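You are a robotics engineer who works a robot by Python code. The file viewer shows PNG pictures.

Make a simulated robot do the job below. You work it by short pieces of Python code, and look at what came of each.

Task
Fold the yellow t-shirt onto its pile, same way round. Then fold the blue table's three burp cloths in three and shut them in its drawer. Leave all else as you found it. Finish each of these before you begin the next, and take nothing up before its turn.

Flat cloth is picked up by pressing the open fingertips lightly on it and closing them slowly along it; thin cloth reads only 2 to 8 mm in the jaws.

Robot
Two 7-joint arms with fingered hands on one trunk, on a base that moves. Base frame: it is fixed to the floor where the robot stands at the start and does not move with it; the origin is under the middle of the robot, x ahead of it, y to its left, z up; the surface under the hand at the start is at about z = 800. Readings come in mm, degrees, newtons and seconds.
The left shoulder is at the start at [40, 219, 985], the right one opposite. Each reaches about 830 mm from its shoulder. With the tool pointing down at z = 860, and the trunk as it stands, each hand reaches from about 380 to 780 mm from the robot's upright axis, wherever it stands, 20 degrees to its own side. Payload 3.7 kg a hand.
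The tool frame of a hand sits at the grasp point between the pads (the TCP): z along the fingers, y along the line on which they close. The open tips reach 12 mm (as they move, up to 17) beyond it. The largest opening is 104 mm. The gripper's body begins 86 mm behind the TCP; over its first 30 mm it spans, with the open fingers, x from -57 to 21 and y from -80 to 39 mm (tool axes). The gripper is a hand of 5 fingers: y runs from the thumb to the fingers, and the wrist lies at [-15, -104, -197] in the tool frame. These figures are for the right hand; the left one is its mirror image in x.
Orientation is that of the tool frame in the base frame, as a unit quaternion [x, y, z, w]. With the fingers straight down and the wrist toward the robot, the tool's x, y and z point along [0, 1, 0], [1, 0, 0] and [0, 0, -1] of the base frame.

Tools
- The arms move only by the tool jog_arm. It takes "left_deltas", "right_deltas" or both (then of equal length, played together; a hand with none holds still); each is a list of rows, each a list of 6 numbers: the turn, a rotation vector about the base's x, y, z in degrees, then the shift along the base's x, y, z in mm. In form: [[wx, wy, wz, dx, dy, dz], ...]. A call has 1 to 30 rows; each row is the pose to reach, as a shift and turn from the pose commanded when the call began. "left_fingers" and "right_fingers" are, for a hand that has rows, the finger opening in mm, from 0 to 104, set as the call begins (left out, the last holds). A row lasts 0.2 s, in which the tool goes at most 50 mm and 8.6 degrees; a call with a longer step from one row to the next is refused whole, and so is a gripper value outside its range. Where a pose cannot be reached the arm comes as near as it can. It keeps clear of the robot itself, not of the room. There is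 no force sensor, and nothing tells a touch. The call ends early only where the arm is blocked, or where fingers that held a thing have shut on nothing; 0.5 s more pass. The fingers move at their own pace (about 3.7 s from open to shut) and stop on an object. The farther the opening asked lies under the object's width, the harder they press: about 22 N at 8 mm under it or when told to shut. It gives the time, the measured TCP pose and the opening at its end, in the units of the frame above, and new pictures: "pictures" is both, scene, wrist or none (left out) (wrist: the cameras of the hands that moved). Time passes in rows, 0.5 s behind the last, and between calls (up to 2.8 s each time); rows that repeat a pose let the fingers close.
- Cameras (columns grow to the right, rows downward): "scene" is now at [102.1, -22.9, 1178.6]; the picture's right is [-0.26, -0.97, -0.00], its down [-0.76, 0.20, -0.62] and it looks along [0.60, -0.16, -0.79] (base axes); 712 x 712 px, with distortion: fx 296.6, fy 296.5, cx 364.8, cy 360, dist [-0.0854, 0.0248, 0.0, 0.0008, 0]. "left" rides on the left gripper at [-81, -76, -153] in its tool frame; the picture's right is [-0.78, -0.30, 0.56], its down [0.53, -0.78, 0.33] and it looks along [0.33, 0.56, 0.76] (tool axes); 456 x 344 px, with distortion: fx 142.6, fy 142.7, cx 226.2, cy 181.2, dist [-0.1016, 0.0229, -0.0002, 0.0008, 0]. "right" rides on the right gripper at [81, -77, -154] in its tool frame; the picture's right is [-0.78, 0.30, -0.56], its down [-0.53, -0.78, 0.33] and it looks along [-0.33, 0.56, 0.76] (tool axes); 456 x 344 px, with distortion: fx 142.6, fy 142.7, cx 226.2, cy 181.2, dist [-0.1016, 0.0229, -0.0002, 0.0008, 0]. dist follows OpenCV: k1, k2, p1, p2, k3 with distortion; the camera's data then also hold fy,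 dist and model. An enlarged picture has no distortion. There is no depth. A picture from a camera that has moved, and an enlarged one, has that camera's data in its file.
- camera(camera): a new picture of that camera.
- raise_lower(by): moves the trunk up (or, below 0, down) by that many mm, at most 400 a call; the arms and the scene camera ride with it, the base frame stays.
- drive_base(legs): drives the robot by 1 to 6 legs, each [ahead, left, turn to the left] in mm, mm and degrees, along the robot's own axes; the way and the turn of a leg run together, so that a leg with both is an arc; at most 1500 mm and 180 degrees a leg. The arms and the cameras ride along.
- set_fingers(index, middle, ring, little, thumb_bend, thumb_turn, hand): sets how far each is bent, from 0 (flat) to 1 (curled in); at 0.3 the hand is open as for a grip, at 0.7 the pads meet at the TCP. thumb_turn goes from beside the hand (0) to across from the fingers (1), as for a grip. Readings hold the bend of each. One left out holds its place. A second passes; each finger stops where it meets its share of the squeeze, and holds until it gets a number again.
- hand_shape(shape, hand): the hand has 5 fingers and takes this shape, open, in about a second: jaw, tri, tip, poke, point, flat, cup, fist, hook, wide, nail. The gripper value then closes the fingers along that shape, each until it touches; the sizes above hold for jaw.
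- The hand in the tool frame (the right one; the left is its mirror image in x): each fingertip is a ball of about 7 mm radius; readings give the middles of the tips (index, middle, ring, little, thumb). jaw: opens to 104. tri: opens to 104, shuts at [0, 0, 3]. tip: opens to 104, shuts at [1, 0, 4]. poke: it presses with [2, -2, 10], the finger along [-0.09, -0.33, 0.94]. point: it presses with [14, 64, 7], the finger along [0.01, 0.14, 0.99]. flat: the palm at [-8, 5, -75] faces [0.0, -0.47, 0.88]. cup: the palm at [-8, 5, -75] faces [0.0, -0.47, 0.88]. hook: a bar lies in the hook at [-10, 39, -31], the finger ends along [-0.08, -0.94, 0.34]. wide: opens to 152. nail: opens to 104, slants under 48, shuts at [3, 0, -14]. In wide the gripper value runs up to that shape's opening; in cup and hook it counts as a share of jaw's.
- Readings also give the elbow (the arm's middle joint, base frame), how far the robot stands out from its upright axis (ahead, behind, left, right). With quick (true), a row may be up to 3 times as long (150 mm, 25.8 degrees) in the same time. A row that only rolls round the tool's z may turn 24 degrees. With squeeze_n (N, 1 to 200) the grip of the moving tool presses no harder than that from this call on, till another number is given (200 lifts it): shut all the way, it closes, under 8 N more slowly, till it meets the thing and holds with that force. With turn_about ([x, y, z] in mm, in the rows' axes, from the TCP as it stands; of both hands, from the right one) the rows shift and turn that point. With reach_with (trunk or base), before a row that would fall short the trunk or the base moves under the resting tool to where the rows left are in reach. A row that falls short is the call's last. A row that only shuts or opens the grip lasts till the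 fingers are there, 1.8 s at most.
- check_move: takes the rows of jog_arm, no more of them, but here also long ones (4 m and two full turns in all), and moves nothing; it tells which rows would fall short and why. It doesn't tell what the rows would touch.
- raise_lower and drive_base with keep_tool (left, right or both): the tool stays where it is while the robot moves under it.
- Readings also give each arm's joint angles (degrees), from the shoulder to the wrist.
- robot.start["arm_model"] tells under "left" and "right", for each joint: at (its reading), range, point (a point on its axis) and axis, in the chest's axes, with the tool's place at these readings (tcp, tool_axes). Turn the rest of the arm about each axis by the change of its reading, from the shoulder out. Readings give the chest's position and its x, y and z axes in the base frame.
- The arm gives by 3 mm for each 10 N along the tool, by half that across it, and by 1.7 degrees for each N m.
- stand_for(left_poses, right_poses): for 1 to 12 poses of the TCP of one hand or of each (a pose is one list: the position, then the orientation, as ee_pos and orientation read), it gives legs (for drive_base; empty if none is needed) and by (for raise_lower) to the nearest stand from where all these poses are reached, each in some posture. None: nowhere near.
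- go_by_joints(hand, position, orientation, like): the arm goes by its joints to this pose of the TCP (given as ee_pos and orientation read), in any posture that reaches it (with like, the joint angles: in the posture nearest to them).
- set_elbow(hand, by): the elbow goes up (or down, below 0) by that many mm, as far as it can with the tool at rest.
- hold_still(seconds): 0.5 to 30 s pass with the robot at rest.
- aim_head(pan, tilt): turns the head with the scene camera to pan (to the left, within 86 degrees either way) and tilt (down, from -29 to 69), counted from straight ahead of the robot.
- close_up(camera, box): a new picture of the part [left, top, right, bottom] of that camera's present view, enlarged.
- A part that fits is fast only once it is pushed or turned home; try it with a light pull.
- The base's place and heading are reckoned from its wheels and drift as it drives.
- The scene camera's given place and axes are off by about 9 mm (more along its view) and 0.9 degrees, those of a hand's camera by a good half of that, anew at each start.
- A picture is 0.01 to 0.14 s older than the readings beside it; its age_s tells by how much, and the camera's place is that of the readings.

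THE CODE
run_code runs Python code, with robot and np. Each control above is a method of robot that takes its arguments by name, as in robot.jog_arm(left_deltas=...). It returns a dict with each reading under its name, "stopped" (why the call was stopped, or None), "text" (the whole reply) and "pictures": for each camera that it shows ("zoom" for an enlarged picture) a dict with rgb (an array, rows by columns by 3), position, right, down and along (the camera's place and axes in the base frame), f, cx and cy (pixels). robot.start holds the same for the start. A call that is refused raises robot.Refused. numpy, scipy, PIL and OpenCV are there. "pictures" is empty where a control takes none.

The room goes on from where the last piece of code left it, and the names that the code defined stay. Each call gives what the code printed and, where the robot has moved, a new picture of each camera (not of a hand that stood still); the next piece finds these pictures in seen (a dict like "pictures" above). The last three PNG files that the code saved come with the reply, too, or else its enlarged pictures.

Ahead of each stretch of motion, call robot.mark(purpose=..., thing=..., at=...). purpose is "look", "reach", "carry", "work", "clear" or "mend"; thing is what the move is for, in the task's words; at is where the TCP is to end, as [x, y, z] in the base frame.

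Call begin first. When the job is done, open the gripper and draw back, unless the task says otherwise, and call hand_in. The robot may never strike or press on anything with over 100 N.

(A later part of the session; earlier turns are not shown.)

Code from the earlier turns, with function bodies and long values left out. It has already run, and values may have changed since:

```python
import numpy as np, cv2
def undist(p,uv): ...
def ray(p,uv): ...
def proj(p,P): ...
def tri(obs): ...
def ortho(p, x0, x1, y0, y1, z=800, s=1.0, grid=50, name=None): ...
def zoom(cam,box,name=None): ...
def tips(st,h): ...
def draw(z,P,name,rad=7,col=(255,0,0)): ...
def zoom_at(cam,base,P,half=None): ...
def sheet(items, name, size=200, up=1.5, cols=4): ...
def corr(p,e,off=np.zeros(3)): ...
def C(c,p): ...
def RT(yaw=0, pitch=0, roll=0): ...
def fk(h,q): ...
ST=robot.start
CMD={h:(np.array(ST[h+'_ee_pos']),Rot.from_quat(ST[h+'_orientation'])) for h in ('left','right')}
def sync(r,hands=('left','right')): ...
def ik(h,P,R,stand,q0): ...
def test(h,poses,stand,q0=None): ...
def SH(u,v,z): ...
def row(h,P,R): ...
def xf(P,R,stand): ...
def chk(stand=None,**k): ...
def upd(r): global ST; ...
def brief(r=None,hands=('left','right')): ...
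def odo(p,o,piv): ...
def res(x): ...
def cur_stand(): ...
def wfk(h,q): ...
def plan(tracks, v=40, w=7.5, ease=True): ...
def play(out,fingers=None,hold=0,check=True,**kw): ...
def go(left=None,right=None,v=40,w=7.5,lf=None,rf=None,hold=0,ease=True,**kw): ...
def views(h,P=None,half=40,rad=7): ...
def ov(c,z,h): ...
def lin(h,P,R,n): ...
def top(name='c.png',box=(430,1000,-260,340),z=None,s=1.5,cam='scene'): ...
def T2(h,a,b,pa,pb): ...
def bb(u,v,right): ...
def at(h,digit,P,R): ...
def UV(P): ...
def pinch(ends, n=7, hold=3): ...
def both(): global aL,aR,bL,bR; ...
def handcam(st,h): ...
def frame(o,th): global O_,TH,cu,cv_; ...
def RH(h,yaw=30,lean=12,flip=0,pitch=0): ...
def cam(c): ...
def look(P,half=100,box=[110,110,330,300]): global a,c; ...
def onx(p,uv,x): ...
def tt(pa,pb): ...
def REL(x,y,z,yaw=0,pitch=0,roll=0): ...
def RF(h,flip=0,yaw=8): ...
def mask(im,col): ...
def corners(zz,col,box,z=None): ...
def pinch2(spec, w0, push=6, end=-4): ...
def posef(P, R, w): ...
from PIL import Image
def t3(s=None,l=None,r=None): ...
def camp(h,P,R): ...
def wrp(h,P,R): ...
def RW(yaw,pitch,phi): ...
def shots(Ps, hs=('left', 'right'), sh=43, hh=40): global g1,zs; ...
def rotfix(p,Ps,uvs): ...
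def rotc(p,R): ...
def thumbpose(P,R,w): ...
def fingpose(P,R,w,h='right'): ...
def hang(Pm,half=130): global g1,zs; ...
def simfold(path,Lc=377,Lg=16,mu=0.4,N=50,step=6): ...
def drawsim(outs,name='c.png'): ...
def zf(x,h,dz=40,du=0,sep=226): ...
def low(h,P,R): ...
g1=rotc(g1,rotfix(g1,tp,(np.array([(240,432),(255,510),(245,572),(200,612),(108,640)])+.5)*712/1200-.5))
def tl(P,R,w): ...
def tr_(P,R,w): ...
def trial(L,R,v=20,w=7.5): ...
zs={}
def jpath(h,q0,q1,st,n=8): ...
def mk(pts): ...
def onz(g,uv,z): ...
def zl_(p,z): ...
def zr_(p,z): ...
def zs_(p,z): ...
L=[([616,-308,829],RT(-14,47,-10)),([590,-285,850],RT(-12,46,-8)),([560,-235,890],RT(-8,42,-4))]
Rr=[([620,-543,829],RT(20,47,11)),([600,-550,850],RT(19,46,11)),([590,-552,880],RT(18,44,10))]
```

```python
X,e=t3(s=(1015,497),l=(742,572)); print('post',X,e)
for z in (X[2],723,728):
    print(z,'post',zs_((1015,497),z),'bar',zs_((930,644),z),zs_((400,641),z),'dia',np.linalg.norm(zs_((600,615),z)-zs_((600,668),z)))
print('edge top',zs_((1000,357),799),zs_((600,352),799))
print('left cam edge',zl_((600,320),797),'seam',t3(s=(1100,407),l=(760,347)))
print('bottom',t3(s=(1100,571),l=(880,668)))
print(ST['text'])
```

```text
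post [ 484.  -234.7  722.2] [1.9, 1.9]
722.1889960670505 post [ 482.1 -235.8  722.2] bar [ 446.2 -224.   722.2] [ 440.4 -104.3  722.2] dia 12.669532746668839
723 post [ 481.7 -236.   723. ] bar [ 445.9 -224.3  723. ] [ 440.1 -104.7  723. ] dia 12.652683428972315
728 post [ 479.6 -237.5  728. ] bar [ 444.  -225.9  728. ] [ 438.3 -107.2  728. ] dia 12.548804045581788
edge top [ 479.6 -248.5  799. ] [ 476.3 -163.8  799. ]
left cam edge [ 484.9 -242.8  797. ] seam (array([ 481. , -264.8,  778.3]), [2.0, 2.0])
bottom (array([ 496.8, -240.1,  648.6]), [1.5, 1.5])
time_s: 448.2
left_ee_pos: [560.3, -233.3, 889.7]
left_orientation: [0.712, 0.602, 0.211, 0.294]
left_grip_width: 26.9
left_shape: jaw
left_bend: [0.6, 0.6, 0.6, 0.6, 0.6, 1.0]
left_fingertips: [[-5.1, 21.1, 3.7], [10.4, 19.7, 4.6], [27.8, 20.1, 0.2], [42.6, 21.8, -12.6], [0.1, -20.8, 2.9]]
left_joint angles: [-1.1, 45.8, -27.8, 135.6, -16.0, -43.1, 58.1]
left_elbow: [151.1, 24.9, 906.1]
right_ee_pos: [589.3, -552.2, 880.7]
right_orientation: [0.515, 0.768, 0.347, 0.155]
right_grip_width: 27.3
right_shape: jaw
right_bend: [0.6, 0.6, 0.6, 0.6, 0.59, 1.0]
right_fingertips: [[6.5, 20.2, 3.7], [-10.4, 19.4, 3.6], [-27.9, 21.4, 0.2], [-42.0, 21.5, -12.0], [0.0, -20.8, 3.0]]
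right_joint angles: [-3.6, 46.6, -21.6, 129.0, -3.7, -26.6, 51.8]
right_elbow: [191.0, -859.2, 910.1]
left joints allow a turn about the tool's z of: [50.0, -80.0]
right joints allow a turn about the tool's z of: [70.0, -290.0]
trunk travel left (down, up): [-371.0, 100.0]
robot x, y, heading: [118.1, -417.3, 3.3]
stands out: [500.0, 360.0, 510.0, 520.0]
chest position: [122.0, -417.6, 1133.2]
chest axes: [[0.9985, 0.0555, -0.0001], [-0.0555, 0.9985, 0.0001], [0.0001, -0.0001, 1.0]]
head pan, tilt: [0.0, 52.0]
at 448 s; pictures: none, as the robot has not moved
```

```python
hd=np.radians(2.7); eu=np.array([np.cos(hd),np.sin(hd),0]); ev=np.array([-np.sin(hd),np.cos(hd),0])
BAR=np.array([443,-152,724.])
def barpose(d,pitch,yaw=2.7):
    R=RT(yaw,pitch,0); return (BAR-eu*d-R.apply([15,0,-13]),R)
for st in [(65,-400,3,149),(65,-400,3,50),(65,-370,3,0)]:
    print(st)
    poses=[([500,-215,870],RT(-5,42,-3)),(barpose(0,45)[0]+[-40,0,40],RT(2.7,45,0))]+[barpose(d,45) for d in (0,90,180,265)]
    test('left',poses,st)
    try:
        chk(stand=st,left=poses)
    except Exception as e: print(e)
```

```text
(65, -400, 3, 149)
left [ 500 -215  870] [ -3.  43. -30. 134. -24. -46.  61.] err 0.0 elbow [ 87.  29. 893.]
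left [ 412.9 -166.6  754.8] [-16.  51. -48. 122. -73. -57. 106.] err 0.0 elbow [ 36.  58. 928.]
left [ 452.9 -166.6  714.8] [-10.  45. -47. 110. -74. -51. 110.] err 0.0 elbow [ 55.  34. 899.]
left [ 363.  -170.8  714.8] [-16.  52. -58. 116. -83. -65. 116.] err 0.0 elbow [ 31.  58. 929.]
left [ 273.1 -175.   714.8] [-23.  55. -68. 117. -94. -77. 120.] err 0.0 elbow [  9.  66. 947.]
left [ 188.2 -179.   714.8] [ -30.   54.  -75.  113. -103.  -88.  123.] err 0.0 elbow [-18.  61. 955.]
every row is in reach
left fingertips at the last pose, as now bent (base frame): [[262.0, -200.0, 726.0], [261.0, -183.0, 726.0], [257.0, -167.0, 729.0], [249.0, -152.0, 738.0], [232.0, -196.0, 697.0]]
(65, -400, 3, 50)
left [ 500 -215  870] [  2.  18.  -9. 144.   5. -63.  17.] err 6.7 elbow [116. -84. 732.]
left [ 412.9 -166.6  754.8] [-23.  54. -33. 142. -57. -56.  86.] err 0.0 elbow [ 17.  67. 846.]
left [ 452.9 -166.6  714.8] [-13.  50. -38. 130. -57. -53.  90.] err 0.0 elbow [ 47.  56. 824.]
left [ 363.  -170.8  714.8] [-19.  61. -54. 137. -74. -68. 102.] err 0.0 elbow [ 35.  89. 871.]
left [ 273.1 -175.   714.8] [-25.  65. -70. 138. -92. -82. 108.] err 0.0 elbow [ 20.  98. 894.]
left [ 188.2 -179.   714.8] [ -32.   64.  -82.  133. -107.  -92.  111.] err 0.0 elbow [ -4.  93. 899.]
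left hand would fall short: row 1, 2 (row 1: joint 4 at its end (1 is at the shoulder); short by 15.0 mm and 1.0 degrees; another posture of the arm reaches the last pose; with reach_with the robot looks for a place from which the rows are in reach)
left fingertips at the last pose, as now bent (base frame): [[262.0, -200.0, 825.0], [261.0, -183.0, 825.0], [257.0, -167.0, 828.0], [249.0, -152.0, 837.0], [232.0, -196.0, 796.0]]
(65, -370, 3, 0)
left [ 500 -215  870] [ 19.  19. -20. 144.   2. -79.  26.] err 20.3 elbow [203. -44. 705.]
left [ 412.9 -166.6  754.8] [-36. -23.   4. 144.  32. -29. -47.] err 28.0 elbow [ -55. -279.  735.]
left [ 452.9 -166.6  714.8] [-28.   9. -10. 139. -23. -31.  25.] err 0.0 elbow [ -37. -111.  696.]
left [ 363.  -170.8  714.8] [-36.  42. -32. 144. -72. -51.  83.] err 12.8 elbow [-49.  47. 777.]
left [ 273.1 -175.   714.8] [-49.  52. -47. 144. -99. -66.  99.] err 16.1 elbow [-68.  83. 836.]
left [ 188.2 -179.   714.8] [ -35.   61.  -84.  142. -113.  -90.   99.] err 0.0 elbow [-21. 113. 842.]
left hand would fall short: row 1, 2, 3, 4, 5, 6 (row 1: joint 4 at its end (1 is at the shoulder); short by 64.0 mm and 2.0 degrees; another posture of the arm reaches the last pose; with reach_with the robot looks for a place from which the rows are in reach)
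left fingertips at the last pose, as now bent (base frame): [[263.0, -230.0, 875.0], [261.0, -213.0, 875.0], [257.0, -197.0, 878.0], [249.0, -182.0, 887.0], [232.0, -226.0, 846.0]]
at 448 s; pictures: scene
```

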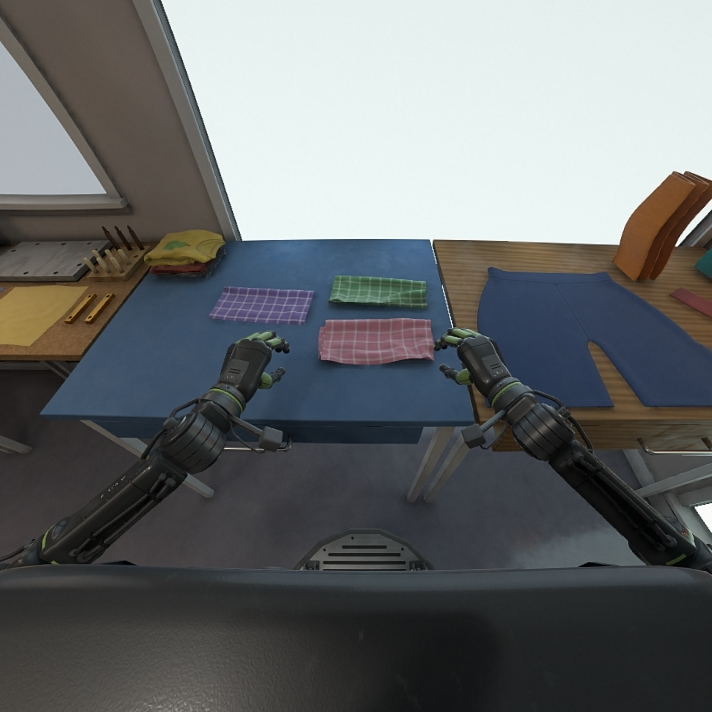

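```python
for st in [(65,-400,3,149),(40,-400,3,149),(40,-400,3,90),(65,-400,3,90)]:
    print(st)
    Lp=[([650,-308,822],RT(-10,40,-8)),([838,-306,822],RT(-8,40,-6))]; Rp=[([660,-525,822],RT(14,40,8)),([830,-520,822],RT(12,40,6))]
    test('left',Lp,st); test('right',Rp,st)
    r=robot.check_move(**{h+'_deltas':[row(h,*xf(P,R,st)) for P,R in L] for h,L in (('left',Lp),('right',Rp))}); print(r['text'].split('\n')[0][:200])
    Lp=[([620,-280,950],RT(-10,30,-8)),([450,-235,830],RT(-8,20,-6)),([400,-235,720],RT(-8,15,-6)),([340,-238,685],RT(-8,12,-6))]
    Rp=[([630,-495,950],RT(14,30,8)),([460,-450,830],RT(12,20,6)),([410,-450,720],RT(12,15,6)),([350,-453,685],RT(12,12,4))]
    test('left',Lp[1:],st); test('right',Rp[1:],st)
    r=robot.check_move(**{h+'_deltas':[row(h,*xf(P,R,st)) for P,R in L] for h,L in (('left',Lp),('right',Rp))}); print(r['text'].split('\n')[0][:200])
```

```text
(65, -400, 3, 149)
left [ 650 -308  822] [ 26.  25. -44.  97. -13. -32.  55.] err 0.0 elbow [226. -51. 875.]
left [ 838 -306  822] [ 56.   2. -47.  32. -20.  -6.  65.] err 0.0 elbow [ 364. -166.  970.]
right [ 660 -525  822] [ 19.  34. -34.  99.  -1. -25.  47.] err 0.0 elbow [ 229. -779.  886.]
right [ 830 -520  822] [ 51.  19. -49.  50.   6.  -8.  47.] err 0.0 elbow [ 364. -694.  952.]
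every row is in reach
left [ 450 -235  830] [  7.  49. -38. 139.   3. -62.  54.] err 0.0 elbow [121.  54. 918.]
left [ 400 -235  720] [ -4.  49. -46. 129. -14. -51.  65.] err 0.0 elbow [ 79.  53. 916.]
left [ 340 -238  685] [ -9.  52. -55. 129. -26. -51.  75.] err 0.0 elbow [ 60.  62. 928.]
right [ 460 -450  830] [  5.  26. -40. 136.  -9. -74.  43.] err 0.0 elbow [ 164. -739.  845.]
right [ 410 -450  720] [ -5.  30. -48. 126. -20. -61.  55.] err 0.0 elbow [ 113. -763.  852.]
right [ 350 -453  685] [-10.  32. -55. 126. -31. -62.  62.] err 0.0 elbow [  85. -773.  859.]
every row is in reach
(40, -400, 3, 149)
left [ 650 -308  822] [ 30.  23. -45.  91. -11. -30.  55.] err 0.0 elbow [220. -58. 882.]
left [ 838 -306  822] [ 65.  -7. -33.   8.  -9.   7.  41.] err 9.1 elbow [ 360. -211. 1016.]
right [ 660 -525  822] [ 24.  33. -36.  94.   2. -23.  46.] err 0.0 elbow [ 224. -772.  892.]
right [ 830 -520  822] [ 58.  15. -55.  35.   8.  -1.  49.] err 0.0 elbow [ 362. -668.  978.]
left hand would fall short: row 2 (row 2: the arm is stretched; short by 9.0 mm and 0.0 degrees; the last pose is in reach with the trunk moved by -50.0 mm; with reach_with the robot looks for a place
left [ 450 -235  830] [ 11.  47. -38. 134.   6. -62.  52.] err 0.0 elbow [114.  48. 915.]
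left [ 400 -235  720] [ -1.  47. -45. 126.  -9. -50.  60.] err 0.0 elbow [ 67.  45. 907.]
left [ 340 -238  685] [ -6.  50. -51. 126. -20. -50.  70.] err 0.0 elbow [ 43.  54. 918.]
right [ 460 -450  830] [ 10.  27. -41. 132.  -5. -73.  45.] err 0.0 elbow [ 164. -743.  852.]
right [ 410 -450  720] [ -1.  30. -47. 123. -16. -60.  54.] err 0.0 elbow [ 108. -760.  851.]
right [ 350 -453  685] [ -7.  31. -53. 124. -26. -61.  60.] err 0.0 elbow [  75. -768.  855.]
every row is in reach
(40, -400, 3, 90)
left [ 650 -308  822] [ 34.  25. -45.  99.  -2. -38.  50.] err 0.0 elbow [237. -46. 841.]
left [ 838 -306  822] [ 66.   3. -60.  28.   4.  -8.  55.] err 0.0 elbow [ 362. -165.  956.]
right [ 660 -525  822] [ 28.  36. -36. 101.   9. -31.  43.] err 0.0 elbow [ 239. -786.  852.]
right [ 830 -520  822] [ 59.  20. -55.  48.  23. -11.  37.] err 0.0 elbow [ 362. -696.  931.]
every row is in reach
left [ 450 -235  830] [ 24.  51. -41. 140.  15. -71.  56.] err 0.0 elbow [152.  65. 888.]
left [ 400 -235  720] [  7.  52. -47. 135.  -2. -59.  61.] err 0.0 elbow [ 92.  65. 871.]
left [ 340 -238  685] [ -2.  54. -51. 137. -13. -59.  68.] err 0.0 elbow [ 58.  71. 877.]
right [ 460 -450  830] [ 24.  30. -45. 138.   3. -86.  50.] err 0.0 elbow [ 224. -754.  822.]
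right [ 410 -450  720] [  5.  31. -48. 133. -11. -72.  52.] err 0.0 elbow [ 135. -763.  797.]
right [ 350 -453  685] [ -7.  30. -50. 134. -21. -71.  52.] err 0.0 elbow [  77. -761.  793.]
every row is in reach
(65, -400, 3, 90)
left [ 650 -308  822] [ 31.  27. -44. 104.  -4. -41.  51.] err 0.0 elbow [245. -40. 833.]
left [ 838 -306  822] [ 61.   9. -57.  46.   0. -16.  56.] err 0.0 elbow [ 370. -129.  929.]
right [ 660 -525  822] [ 24.  37. -34. 107.   7. -33.  44.] err 0.0 elbow [ 246. -793.  846.]
right [ 830 -520  822] [ 53.  23. -49.  60.  17. -17.  38.] err 0.0 elbow [ 367. -714.  909.]
every row is in reach
left [ 450 -235  830] [  7.  39. -24. 144.  15. -76.  40.] err 5.1 elbow [133.  15. 826.]
left [ 400 -235  720] [ -6.  48. -37. 139.  -3. -59.  54.] err 0.0 elbow [ 72.  49. 852.]
left [ 340 -238  685] [-10.  55. -49. 140. -18. -58.  68.] err 0.0 elbow [ 60.  71. 880.]
right [ 460 -450  830] [ 17.  26. -42. 142.  -2. -88.  45.] err 0.0 elbow [ 219. -736.  800.]
right [ 410 -450  720] [ -2.  29. -46. 136. -15. -72.  49.] err 0.0 elbow [ 128. -757.  790.]
right [ 350 -453  685] [-11.  30. -51. 137. -26. -71.  52.] err 0.0 elbow [  79. -763.  796.]
left hand would fall short: row 2 (row 2: joint 4 at its end (1 is at the shoulder); short by 12.0 mm and 0.0 degrees; another posture of the arm reaches the last pose; with reach_with the robot looks
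at 448 s; pictures: scene
```

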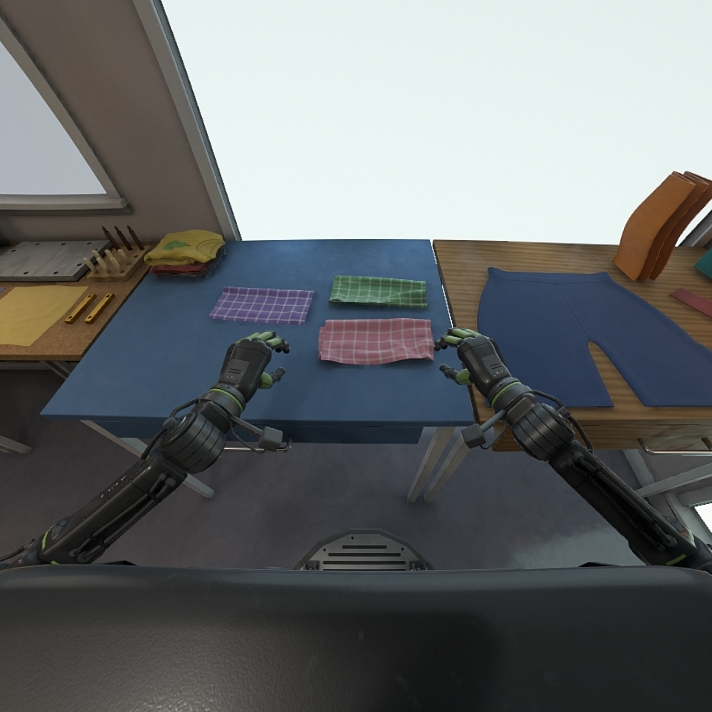

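```python
robot.mark(purpose='reach',thing="blue table's drawer",at=[453,-167,715])
r=upd(robot.drive_base(legs=[[-56,6,0]])); sync(r); brief()
st=cur_stand()
Pg,Rg=barpose(0,45)
L=[([452,-195,850],RT(-2,36,-2)),([425,-172,785],RT(2,42,0)),(Pg+Rg.apply([0,0,-42]),Rg)]
print(trial(L,None)); test('left',L,st)
shots([450,-152,725],sh=70,hh=70)
```

```text
t 449.7 base [64.7, -411.5, 2.9] chest [65.3, -414.0, 1133.2]
left [ 503.8 -230.6  890.2] d [0. 0. 0.] w 26.9 q [ -1.  46. -28. 136. -15. -44.  58.] elb [ 97.  29. 906.]
right [ 532.9 -548.7  881.2] d [0. 0. 0.] w 27.3 q [ -4.  46. -22. 129.  -4. -27.  52.] elb [ 135. -855.  910.]
(11, 'every row is in reach')
left [ 452 -195  850] [-10.  53. -30. 140. -27. -52.  70.] err 0.0 elbow [ 59.  54. 935.]
left [ 425 -172  785] [-15.  55. -42. 129. -61. -54.  98.] err 0.0 elbow [ 41.  57. 943.]
left [ 423.2 -167.9  744.5] [-13.  52. -48. 119. -73. -56. 109.] err 0.0 elbow [ 44.  48. 930.]
at 450 s; pictures: scene, right, left, a.png, b.png
```

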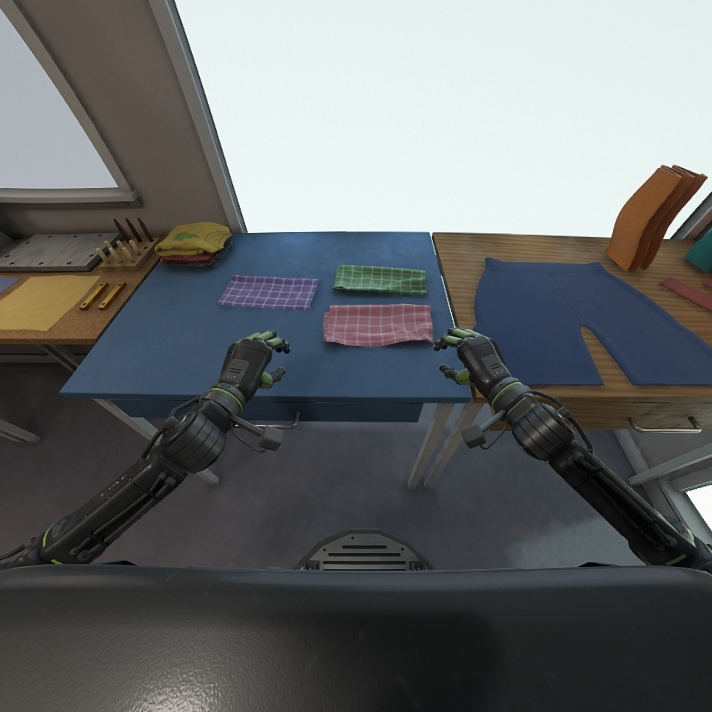

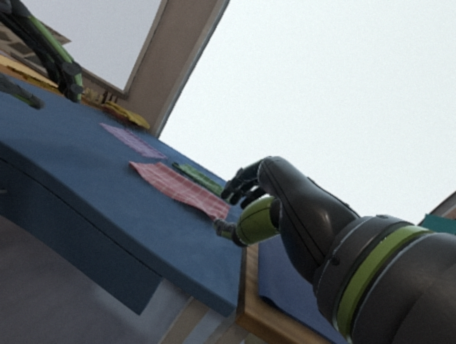

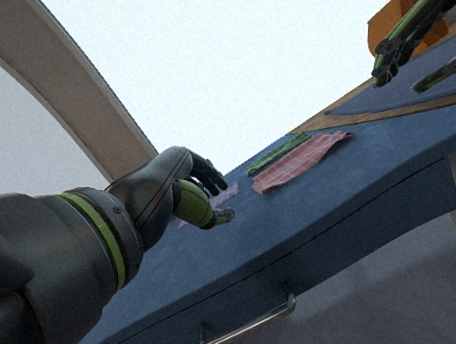

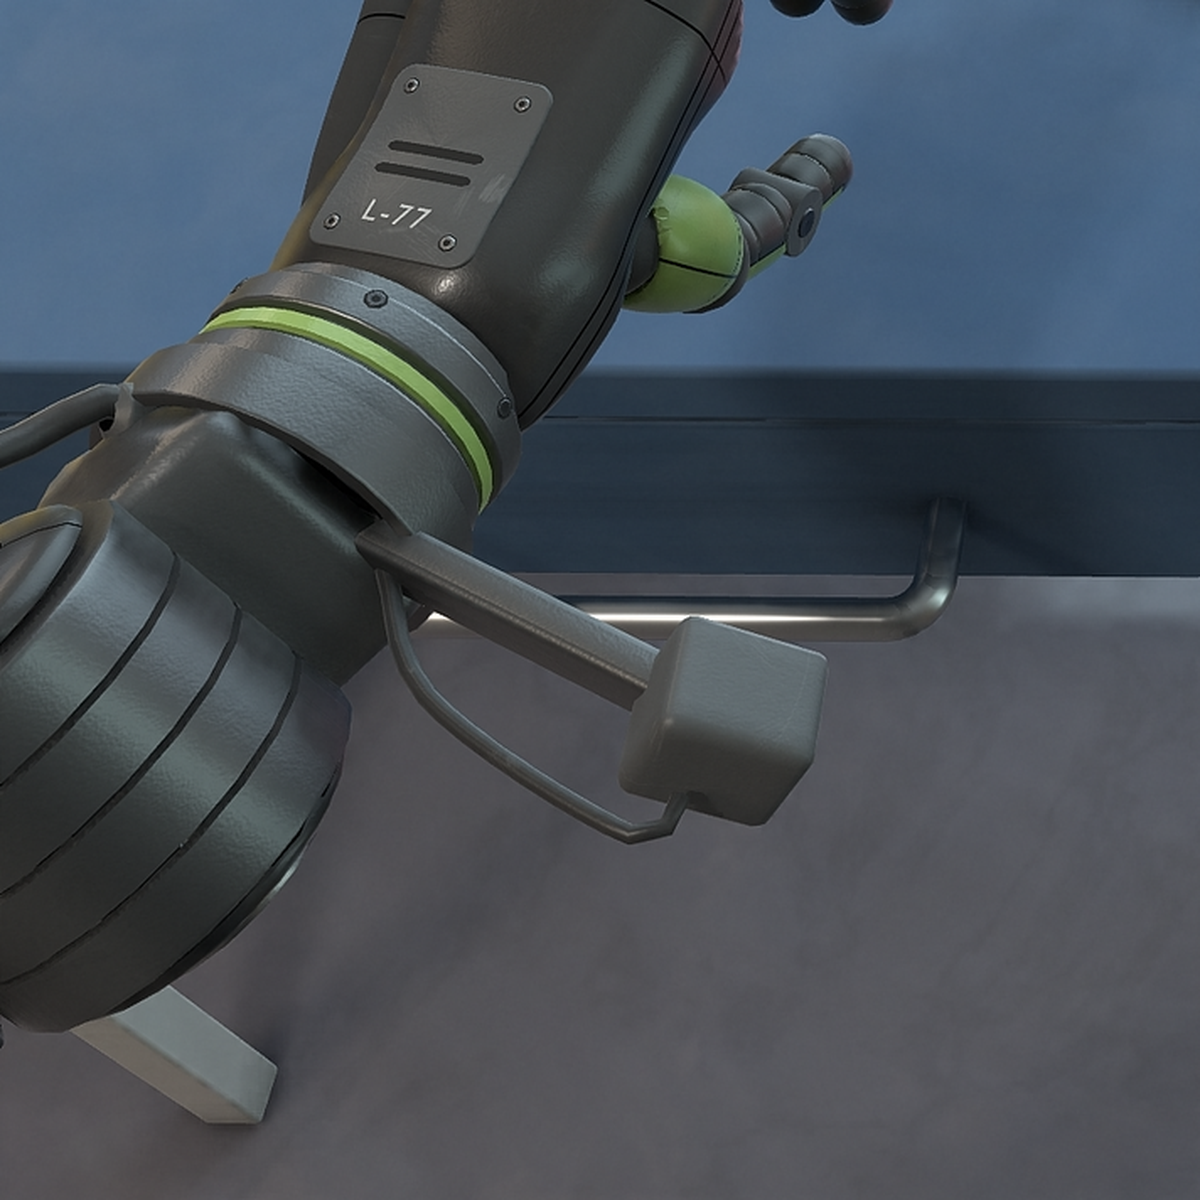

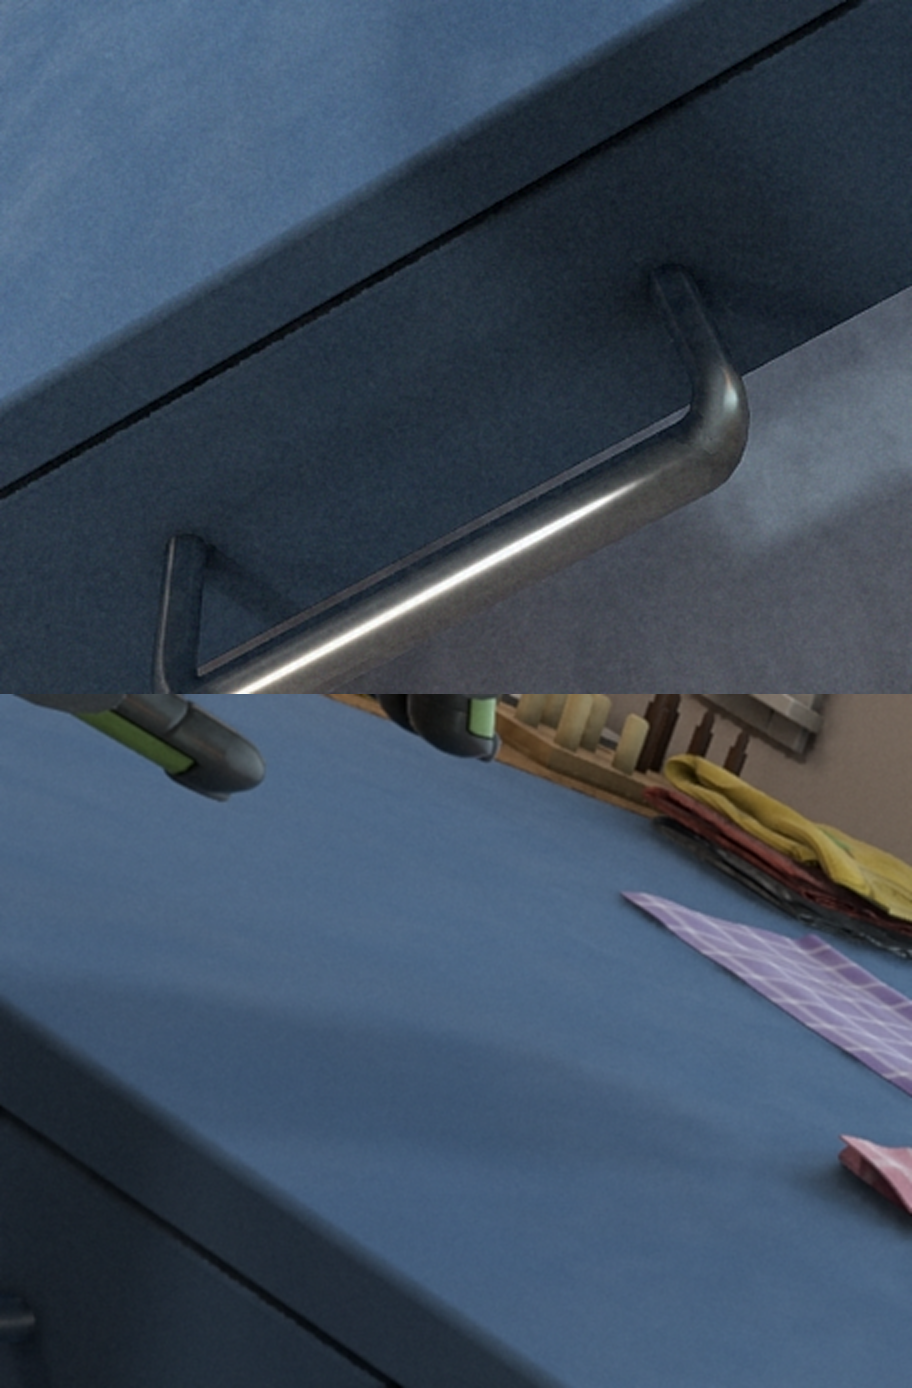

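```python
X,e=t3(s=(948,505),l=(672,283)); print('post R',X,e)
print('post L',zl_((186,550),X[2]),'bar',zl_((680,466),X[2]),zl_((260,680),X[2]),zs_((880,618),X[2]))
go(left=L,v=[28,26,16],lf=30)
brief(hands=['left']); print(tips(ST,'left').round(0))
shots([445,-165,725],sh=40,hh=60)
```

```text
post R [ 477.8 -237.   731.7] [1.5, 1.5]
post L [473.5 -79.9 731.7] bar [ 445.1 -221.3  731.7] [ 441.8 -108.3  731.7] [ 441.9 -226.7  731.7]
t 452.0 base [64.8, -411.6, 2.9] chest [65.9, -414.5, 1133.8]
left [ 423.2 -168.1  744.3] d [-0.  -0.2 -0.2] w 30.4 q [-35.  20.  -9. 119. -82. -17.  95.] elb [-67. -95. 879.]
[[ 442. -174.  757.]
 [ 441. -157.  758.]
 [ 438. -140.  760.]
 [ 429. -127.  770.]
 [ 409. -169.  725.]]
at 452 s; pictures: scene, left, a.png, b.png
```

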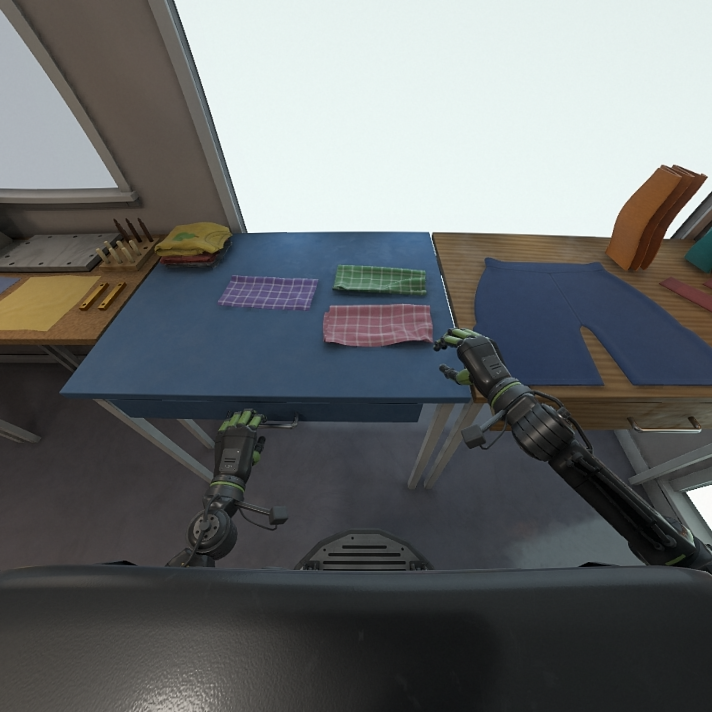

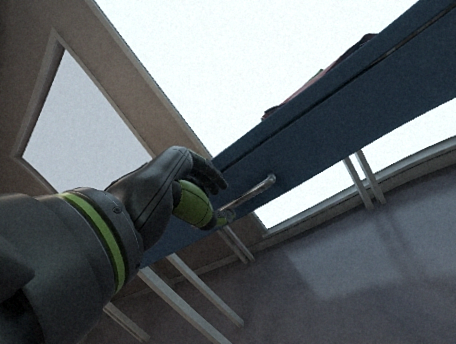

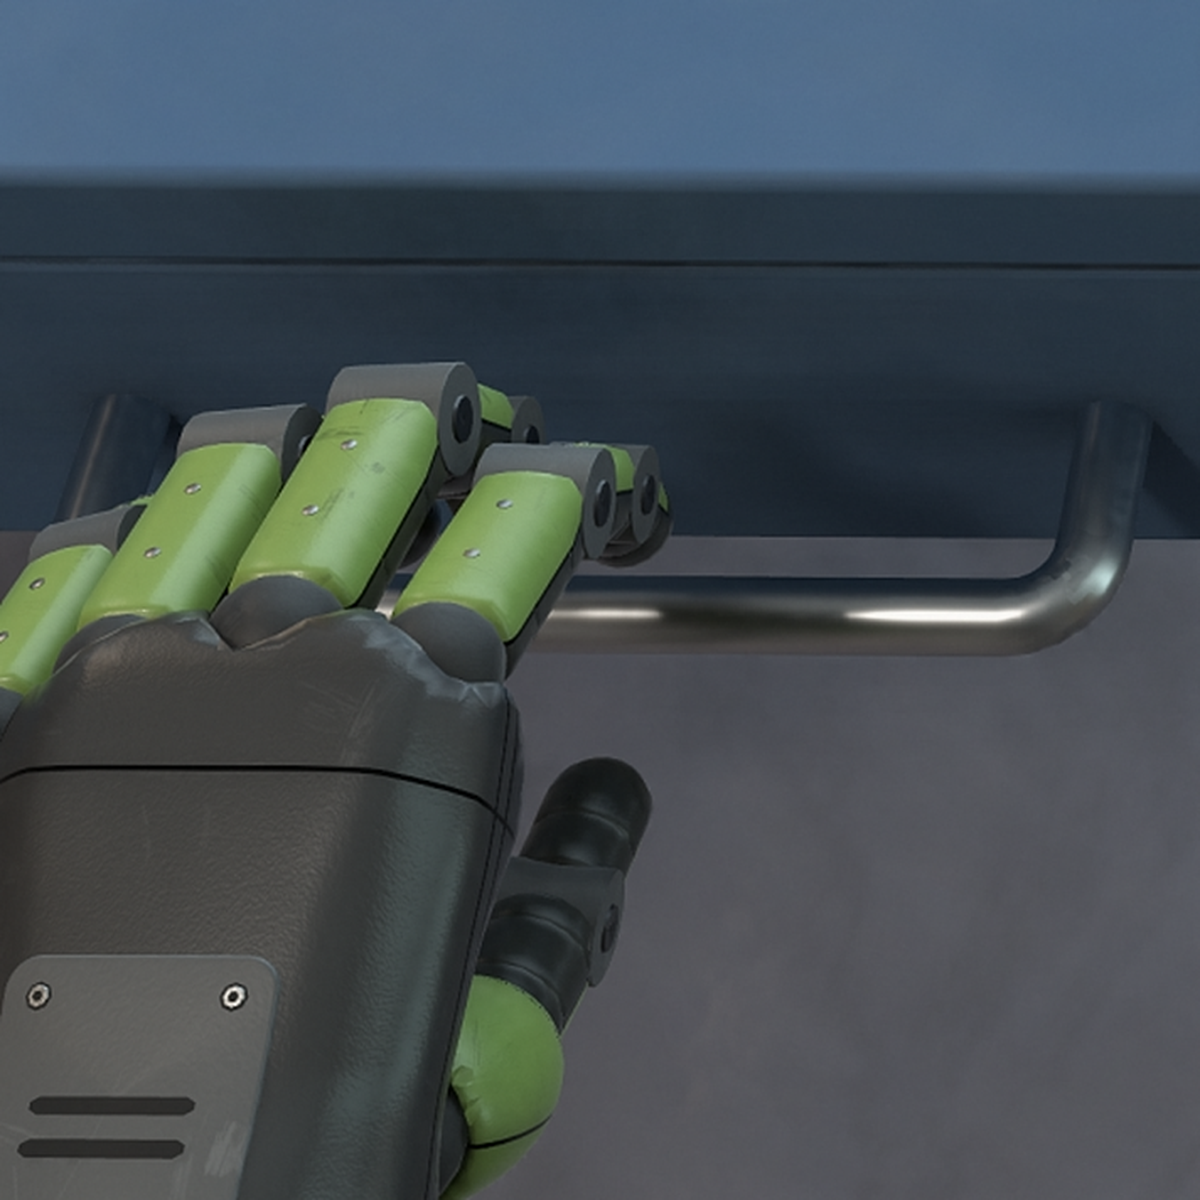

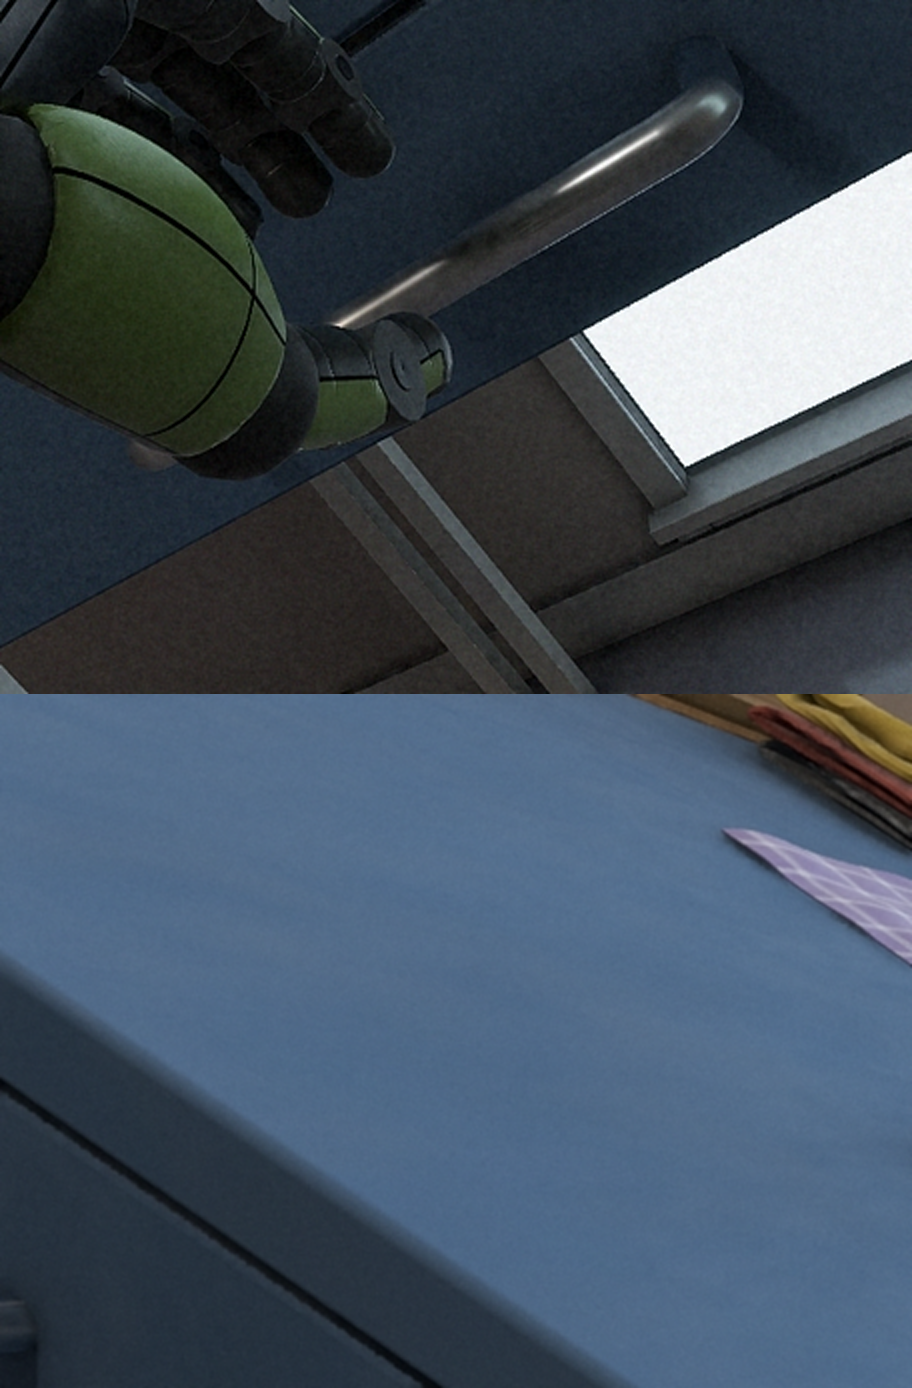

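```python
def S(p): return (np.array(p)+.5)*712/1200-.5
def Lp_(p): return (np.array(p)+.5)/2-.5
def line3(ga,pa,gb,pb,ys):
    da=ray(ga,pa); db=ray(gb,pb); na=np.cross(*da); nb=np.cross(*db)
    return [np.linalg.solve(np.array([na,nb,[0,1,0]]),[na@ga['position'],nb@gb['position'],y]) for y in ys]
print(line3(g1,[S((950,616)),S((600,613))],zs['left'],[Lp_((660,147)),Lp_((450,270))],[-220,-165,-120]))
print('post',t3(s=(1118,418),l=(705,62)))
print('index',t3(s=(630,522),l=(360,145)),'thumb',t3(s=(598,810),l=(415,350)))
```

```text
[array([ 445., -220.,  724.]), array([ 441.9, -165. ,  725.4]), array([ 439.4, -120. ,  726.5])]
post (array([ 481.3, -235.3,  722.7]), [1.0, 1.0])
index (array([ 441.4, -175.9,  757.6]), [1.1, 1.1]) thumb (array([ 409.4, -172.7,  727.1]), [0.2, 0.2])
at 452 s; pictures: none, as the robot has not moved
```

```python
BAR=np.array([442,-152,724.7])
Rg=RT(2.7,45,0)
P1=BAR-Rg.apply([15,1.5,-10]); P2=BAR-Rg.apply([15,0,-12])
pull=[(P2-eu*d,Rg) for d in (90,180,270)]
print(trial([(P1,Rg)]+pull,None))
go(left=[(P1,Rg)],v=12)
play({'left':lin('left',P2,Rg,3)},{'left':0},hold=4)
brief(hands=['left']); print(ST['left_fingertips'])
shots([445,-165,725],sh=40,hh=60)
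```

```text
(17, 'every row is in reach')
t 456.4 base [64.8, -411.6, 2.9] chest [66.3, -414.2, 1133.7]
left [ 452.  -166.4  715.4] d [ 0.8  0.2 -0.8] w 0.0 q [-28.  19. -11. 110. -89. -16. 103.] elb [-37. -99. 861.]
[[-5.9, 3.1, 3.7], [9.4, 1.2, 1.3], [26.1, 1.5, 0.0], [43.2, 8.2, -11.3], [0.2, -5.9, 2.0]]
at 456 s; pictures: scene, left, a.png, b.png
```

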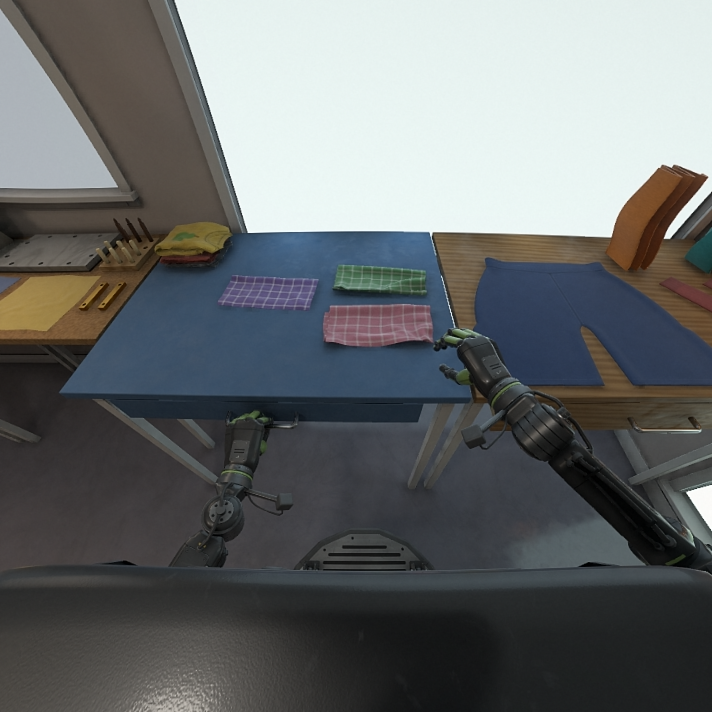

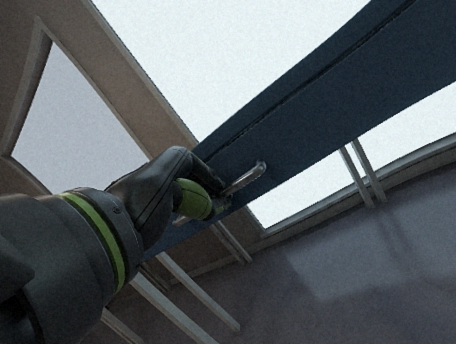

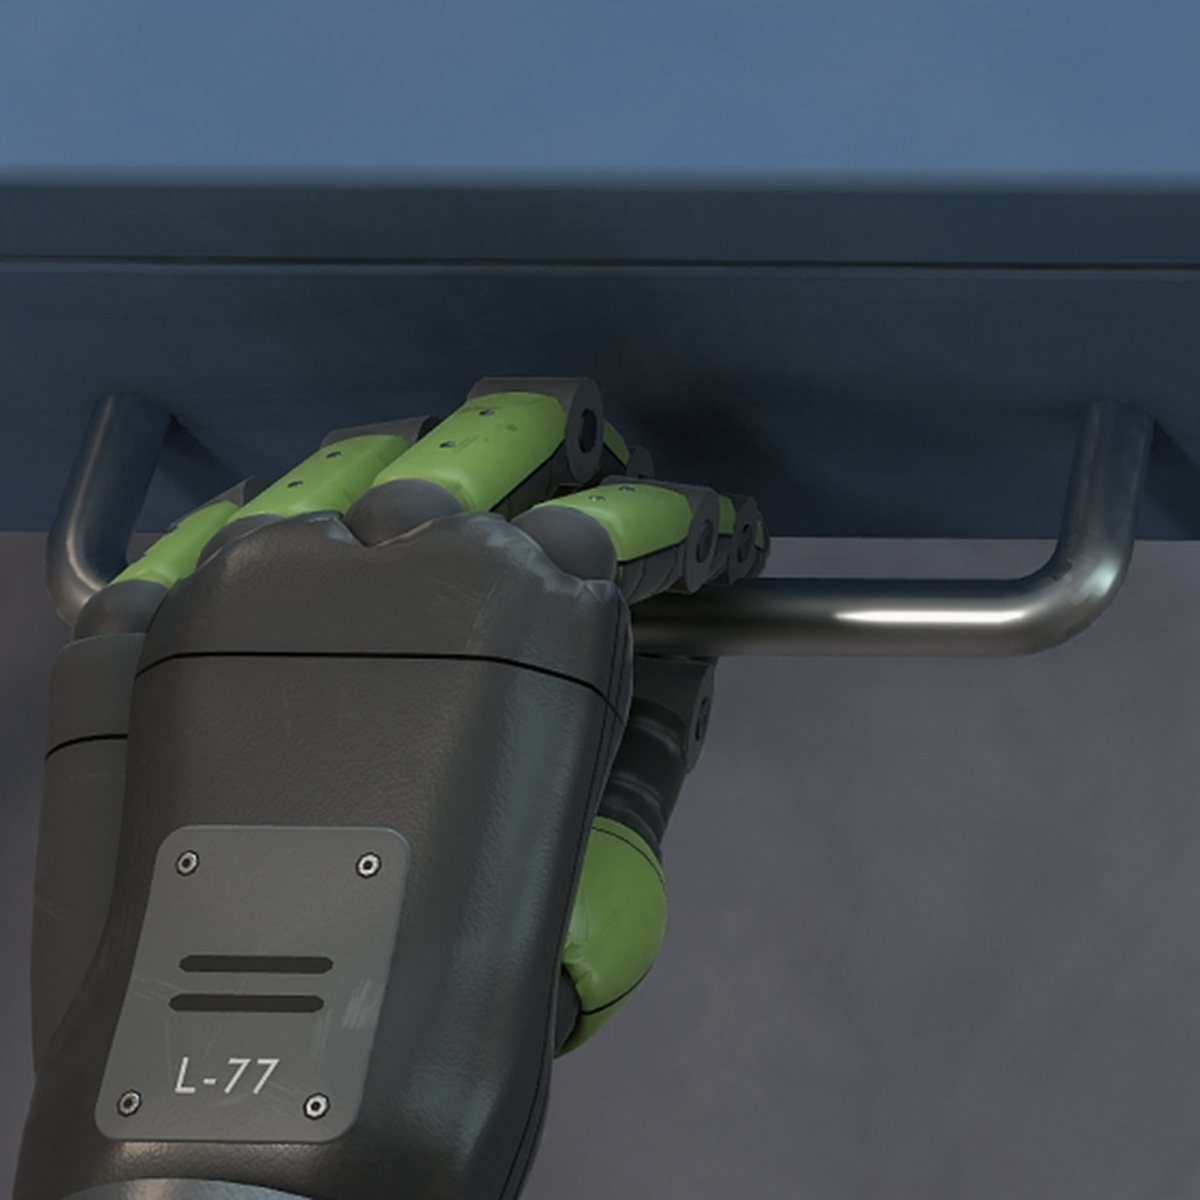

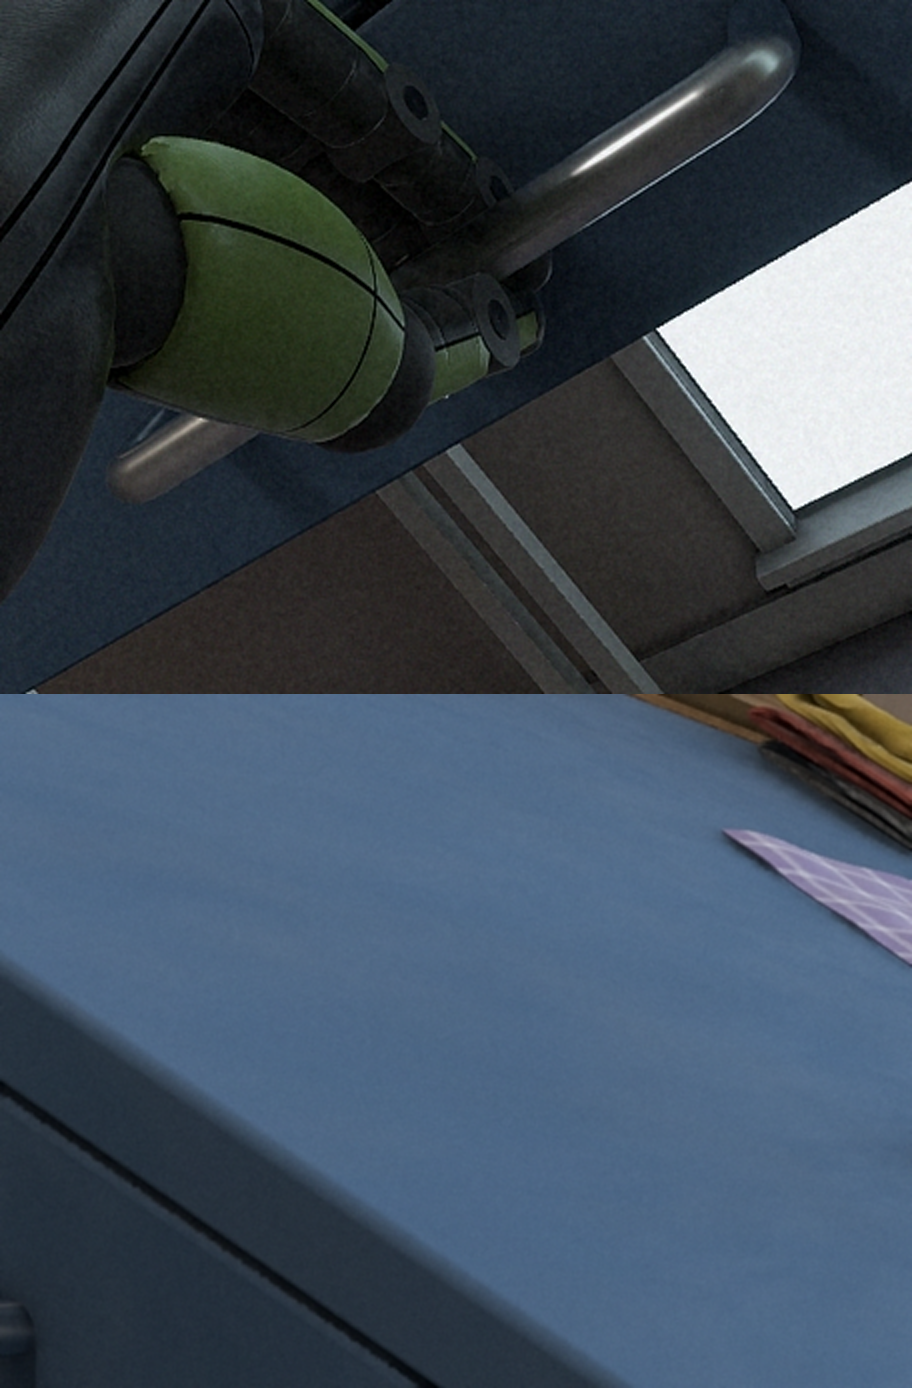

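```python
robot.mark(purpose='work',thing="blue table's drawer",at=list((P2-eu*265).round()))
go(left=[(P2-eu*18,Rg)],v=6,ease=False)
brief(hands=['left']); print(ST['left_fingertips'])
dv=np.linalg.norm(np.array(ST['left_ee_pos'])-CMD['left'][0])
if dv<4 and ST['left_grip_width']<6:
    go(left=[(P2-eu*190,Rg)],v=17)
    brief(hands=['left']); print(ST['left_fingertips'])
b=cam('scene'); g1=C('scene',zoom('scene',[60,300,500,600])); Image.fromarray(g1['rgb']).save('a.png'); print(g1['rgb'].shape)
```

```text
t 457.4 base [64.9, -411.6, 2.9] chest [66.8, -414.3, 1134.0]
left [ 436.6 -167.1  715.6] d [ 3.4  0.3 -0.6] w 0.0 q [-31.  21. -11. 112. -93. -18. 108.] elb [-49. -92. 869.]
[[-5.9, 3.1, 3.7], [9.4, 1.2, 1.3], [26.1, 1.5, 0.0], [43.1, 9.5, -12.3], [0.2, -5.9, 2.0]]
t 460.1 base [64.8, -411.6, 2.9] chest [65.6, -414.0, 1132.8]
left [ 262.3 -175.7  715.5] d [ 0.9 -0.2 -0.7] w 0.0 q [ -57.   34.  -22.  117. -119.  -46.  134.] elb [-127.  -32.  972.]
[[-5.9, 3.1, 3.7], [9.4, 1.2, 1.3], [26.5, 1.3, 0.0], [43.1, 9.5, -12.3], [0.2, -5.9, 2.0]]
(712, 712, 3)
at 460 s; pictures: scene, left, a.png
```

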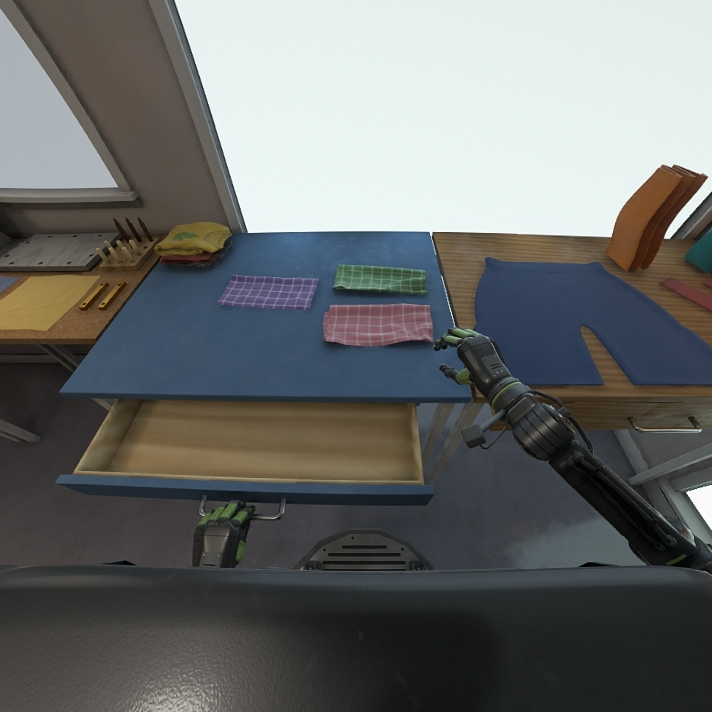

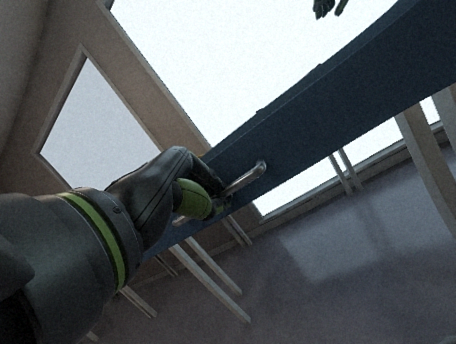

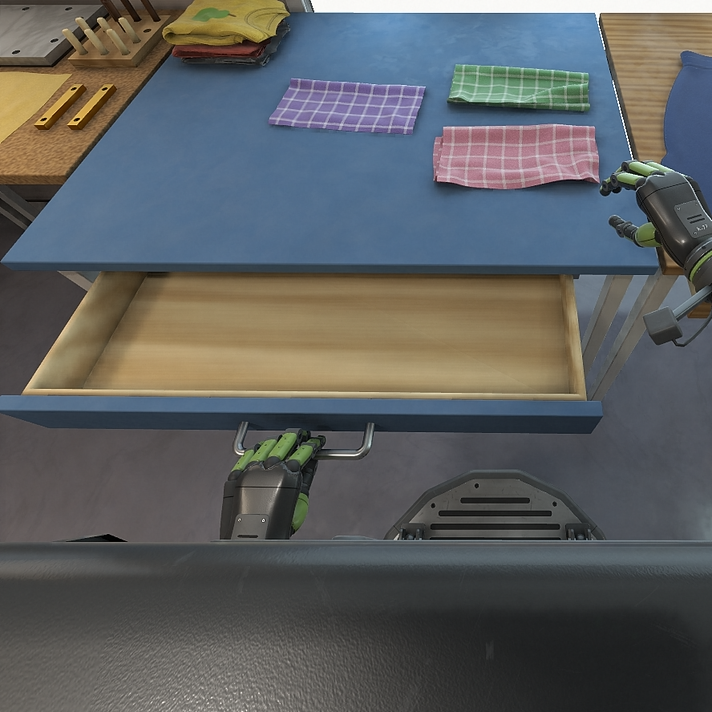

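```python
g1=C('scene',zoom('scene',[55,380,250,520])); A=cv2.resize(g1['rgb'],(1200,1200),interpolation=cv2.INTER_CUBIC); gA=g1
g1=C('scene',zoom('scene',[300,380,450,520])); B=cv2.resize(g1['rgb'],(1200,1200),interpolation=cv2.INTER_CUBIC); gB=g1
Image.fromarray(A).save('a.png'); Image.fromarray(B).save('b.png')
print(trial([(P2-eu*d,Rg) for d in (230,285)],None))
```

```text
(6, 'every row is in reach')
at 460 s; pictures: scene, a.png, b.png
```

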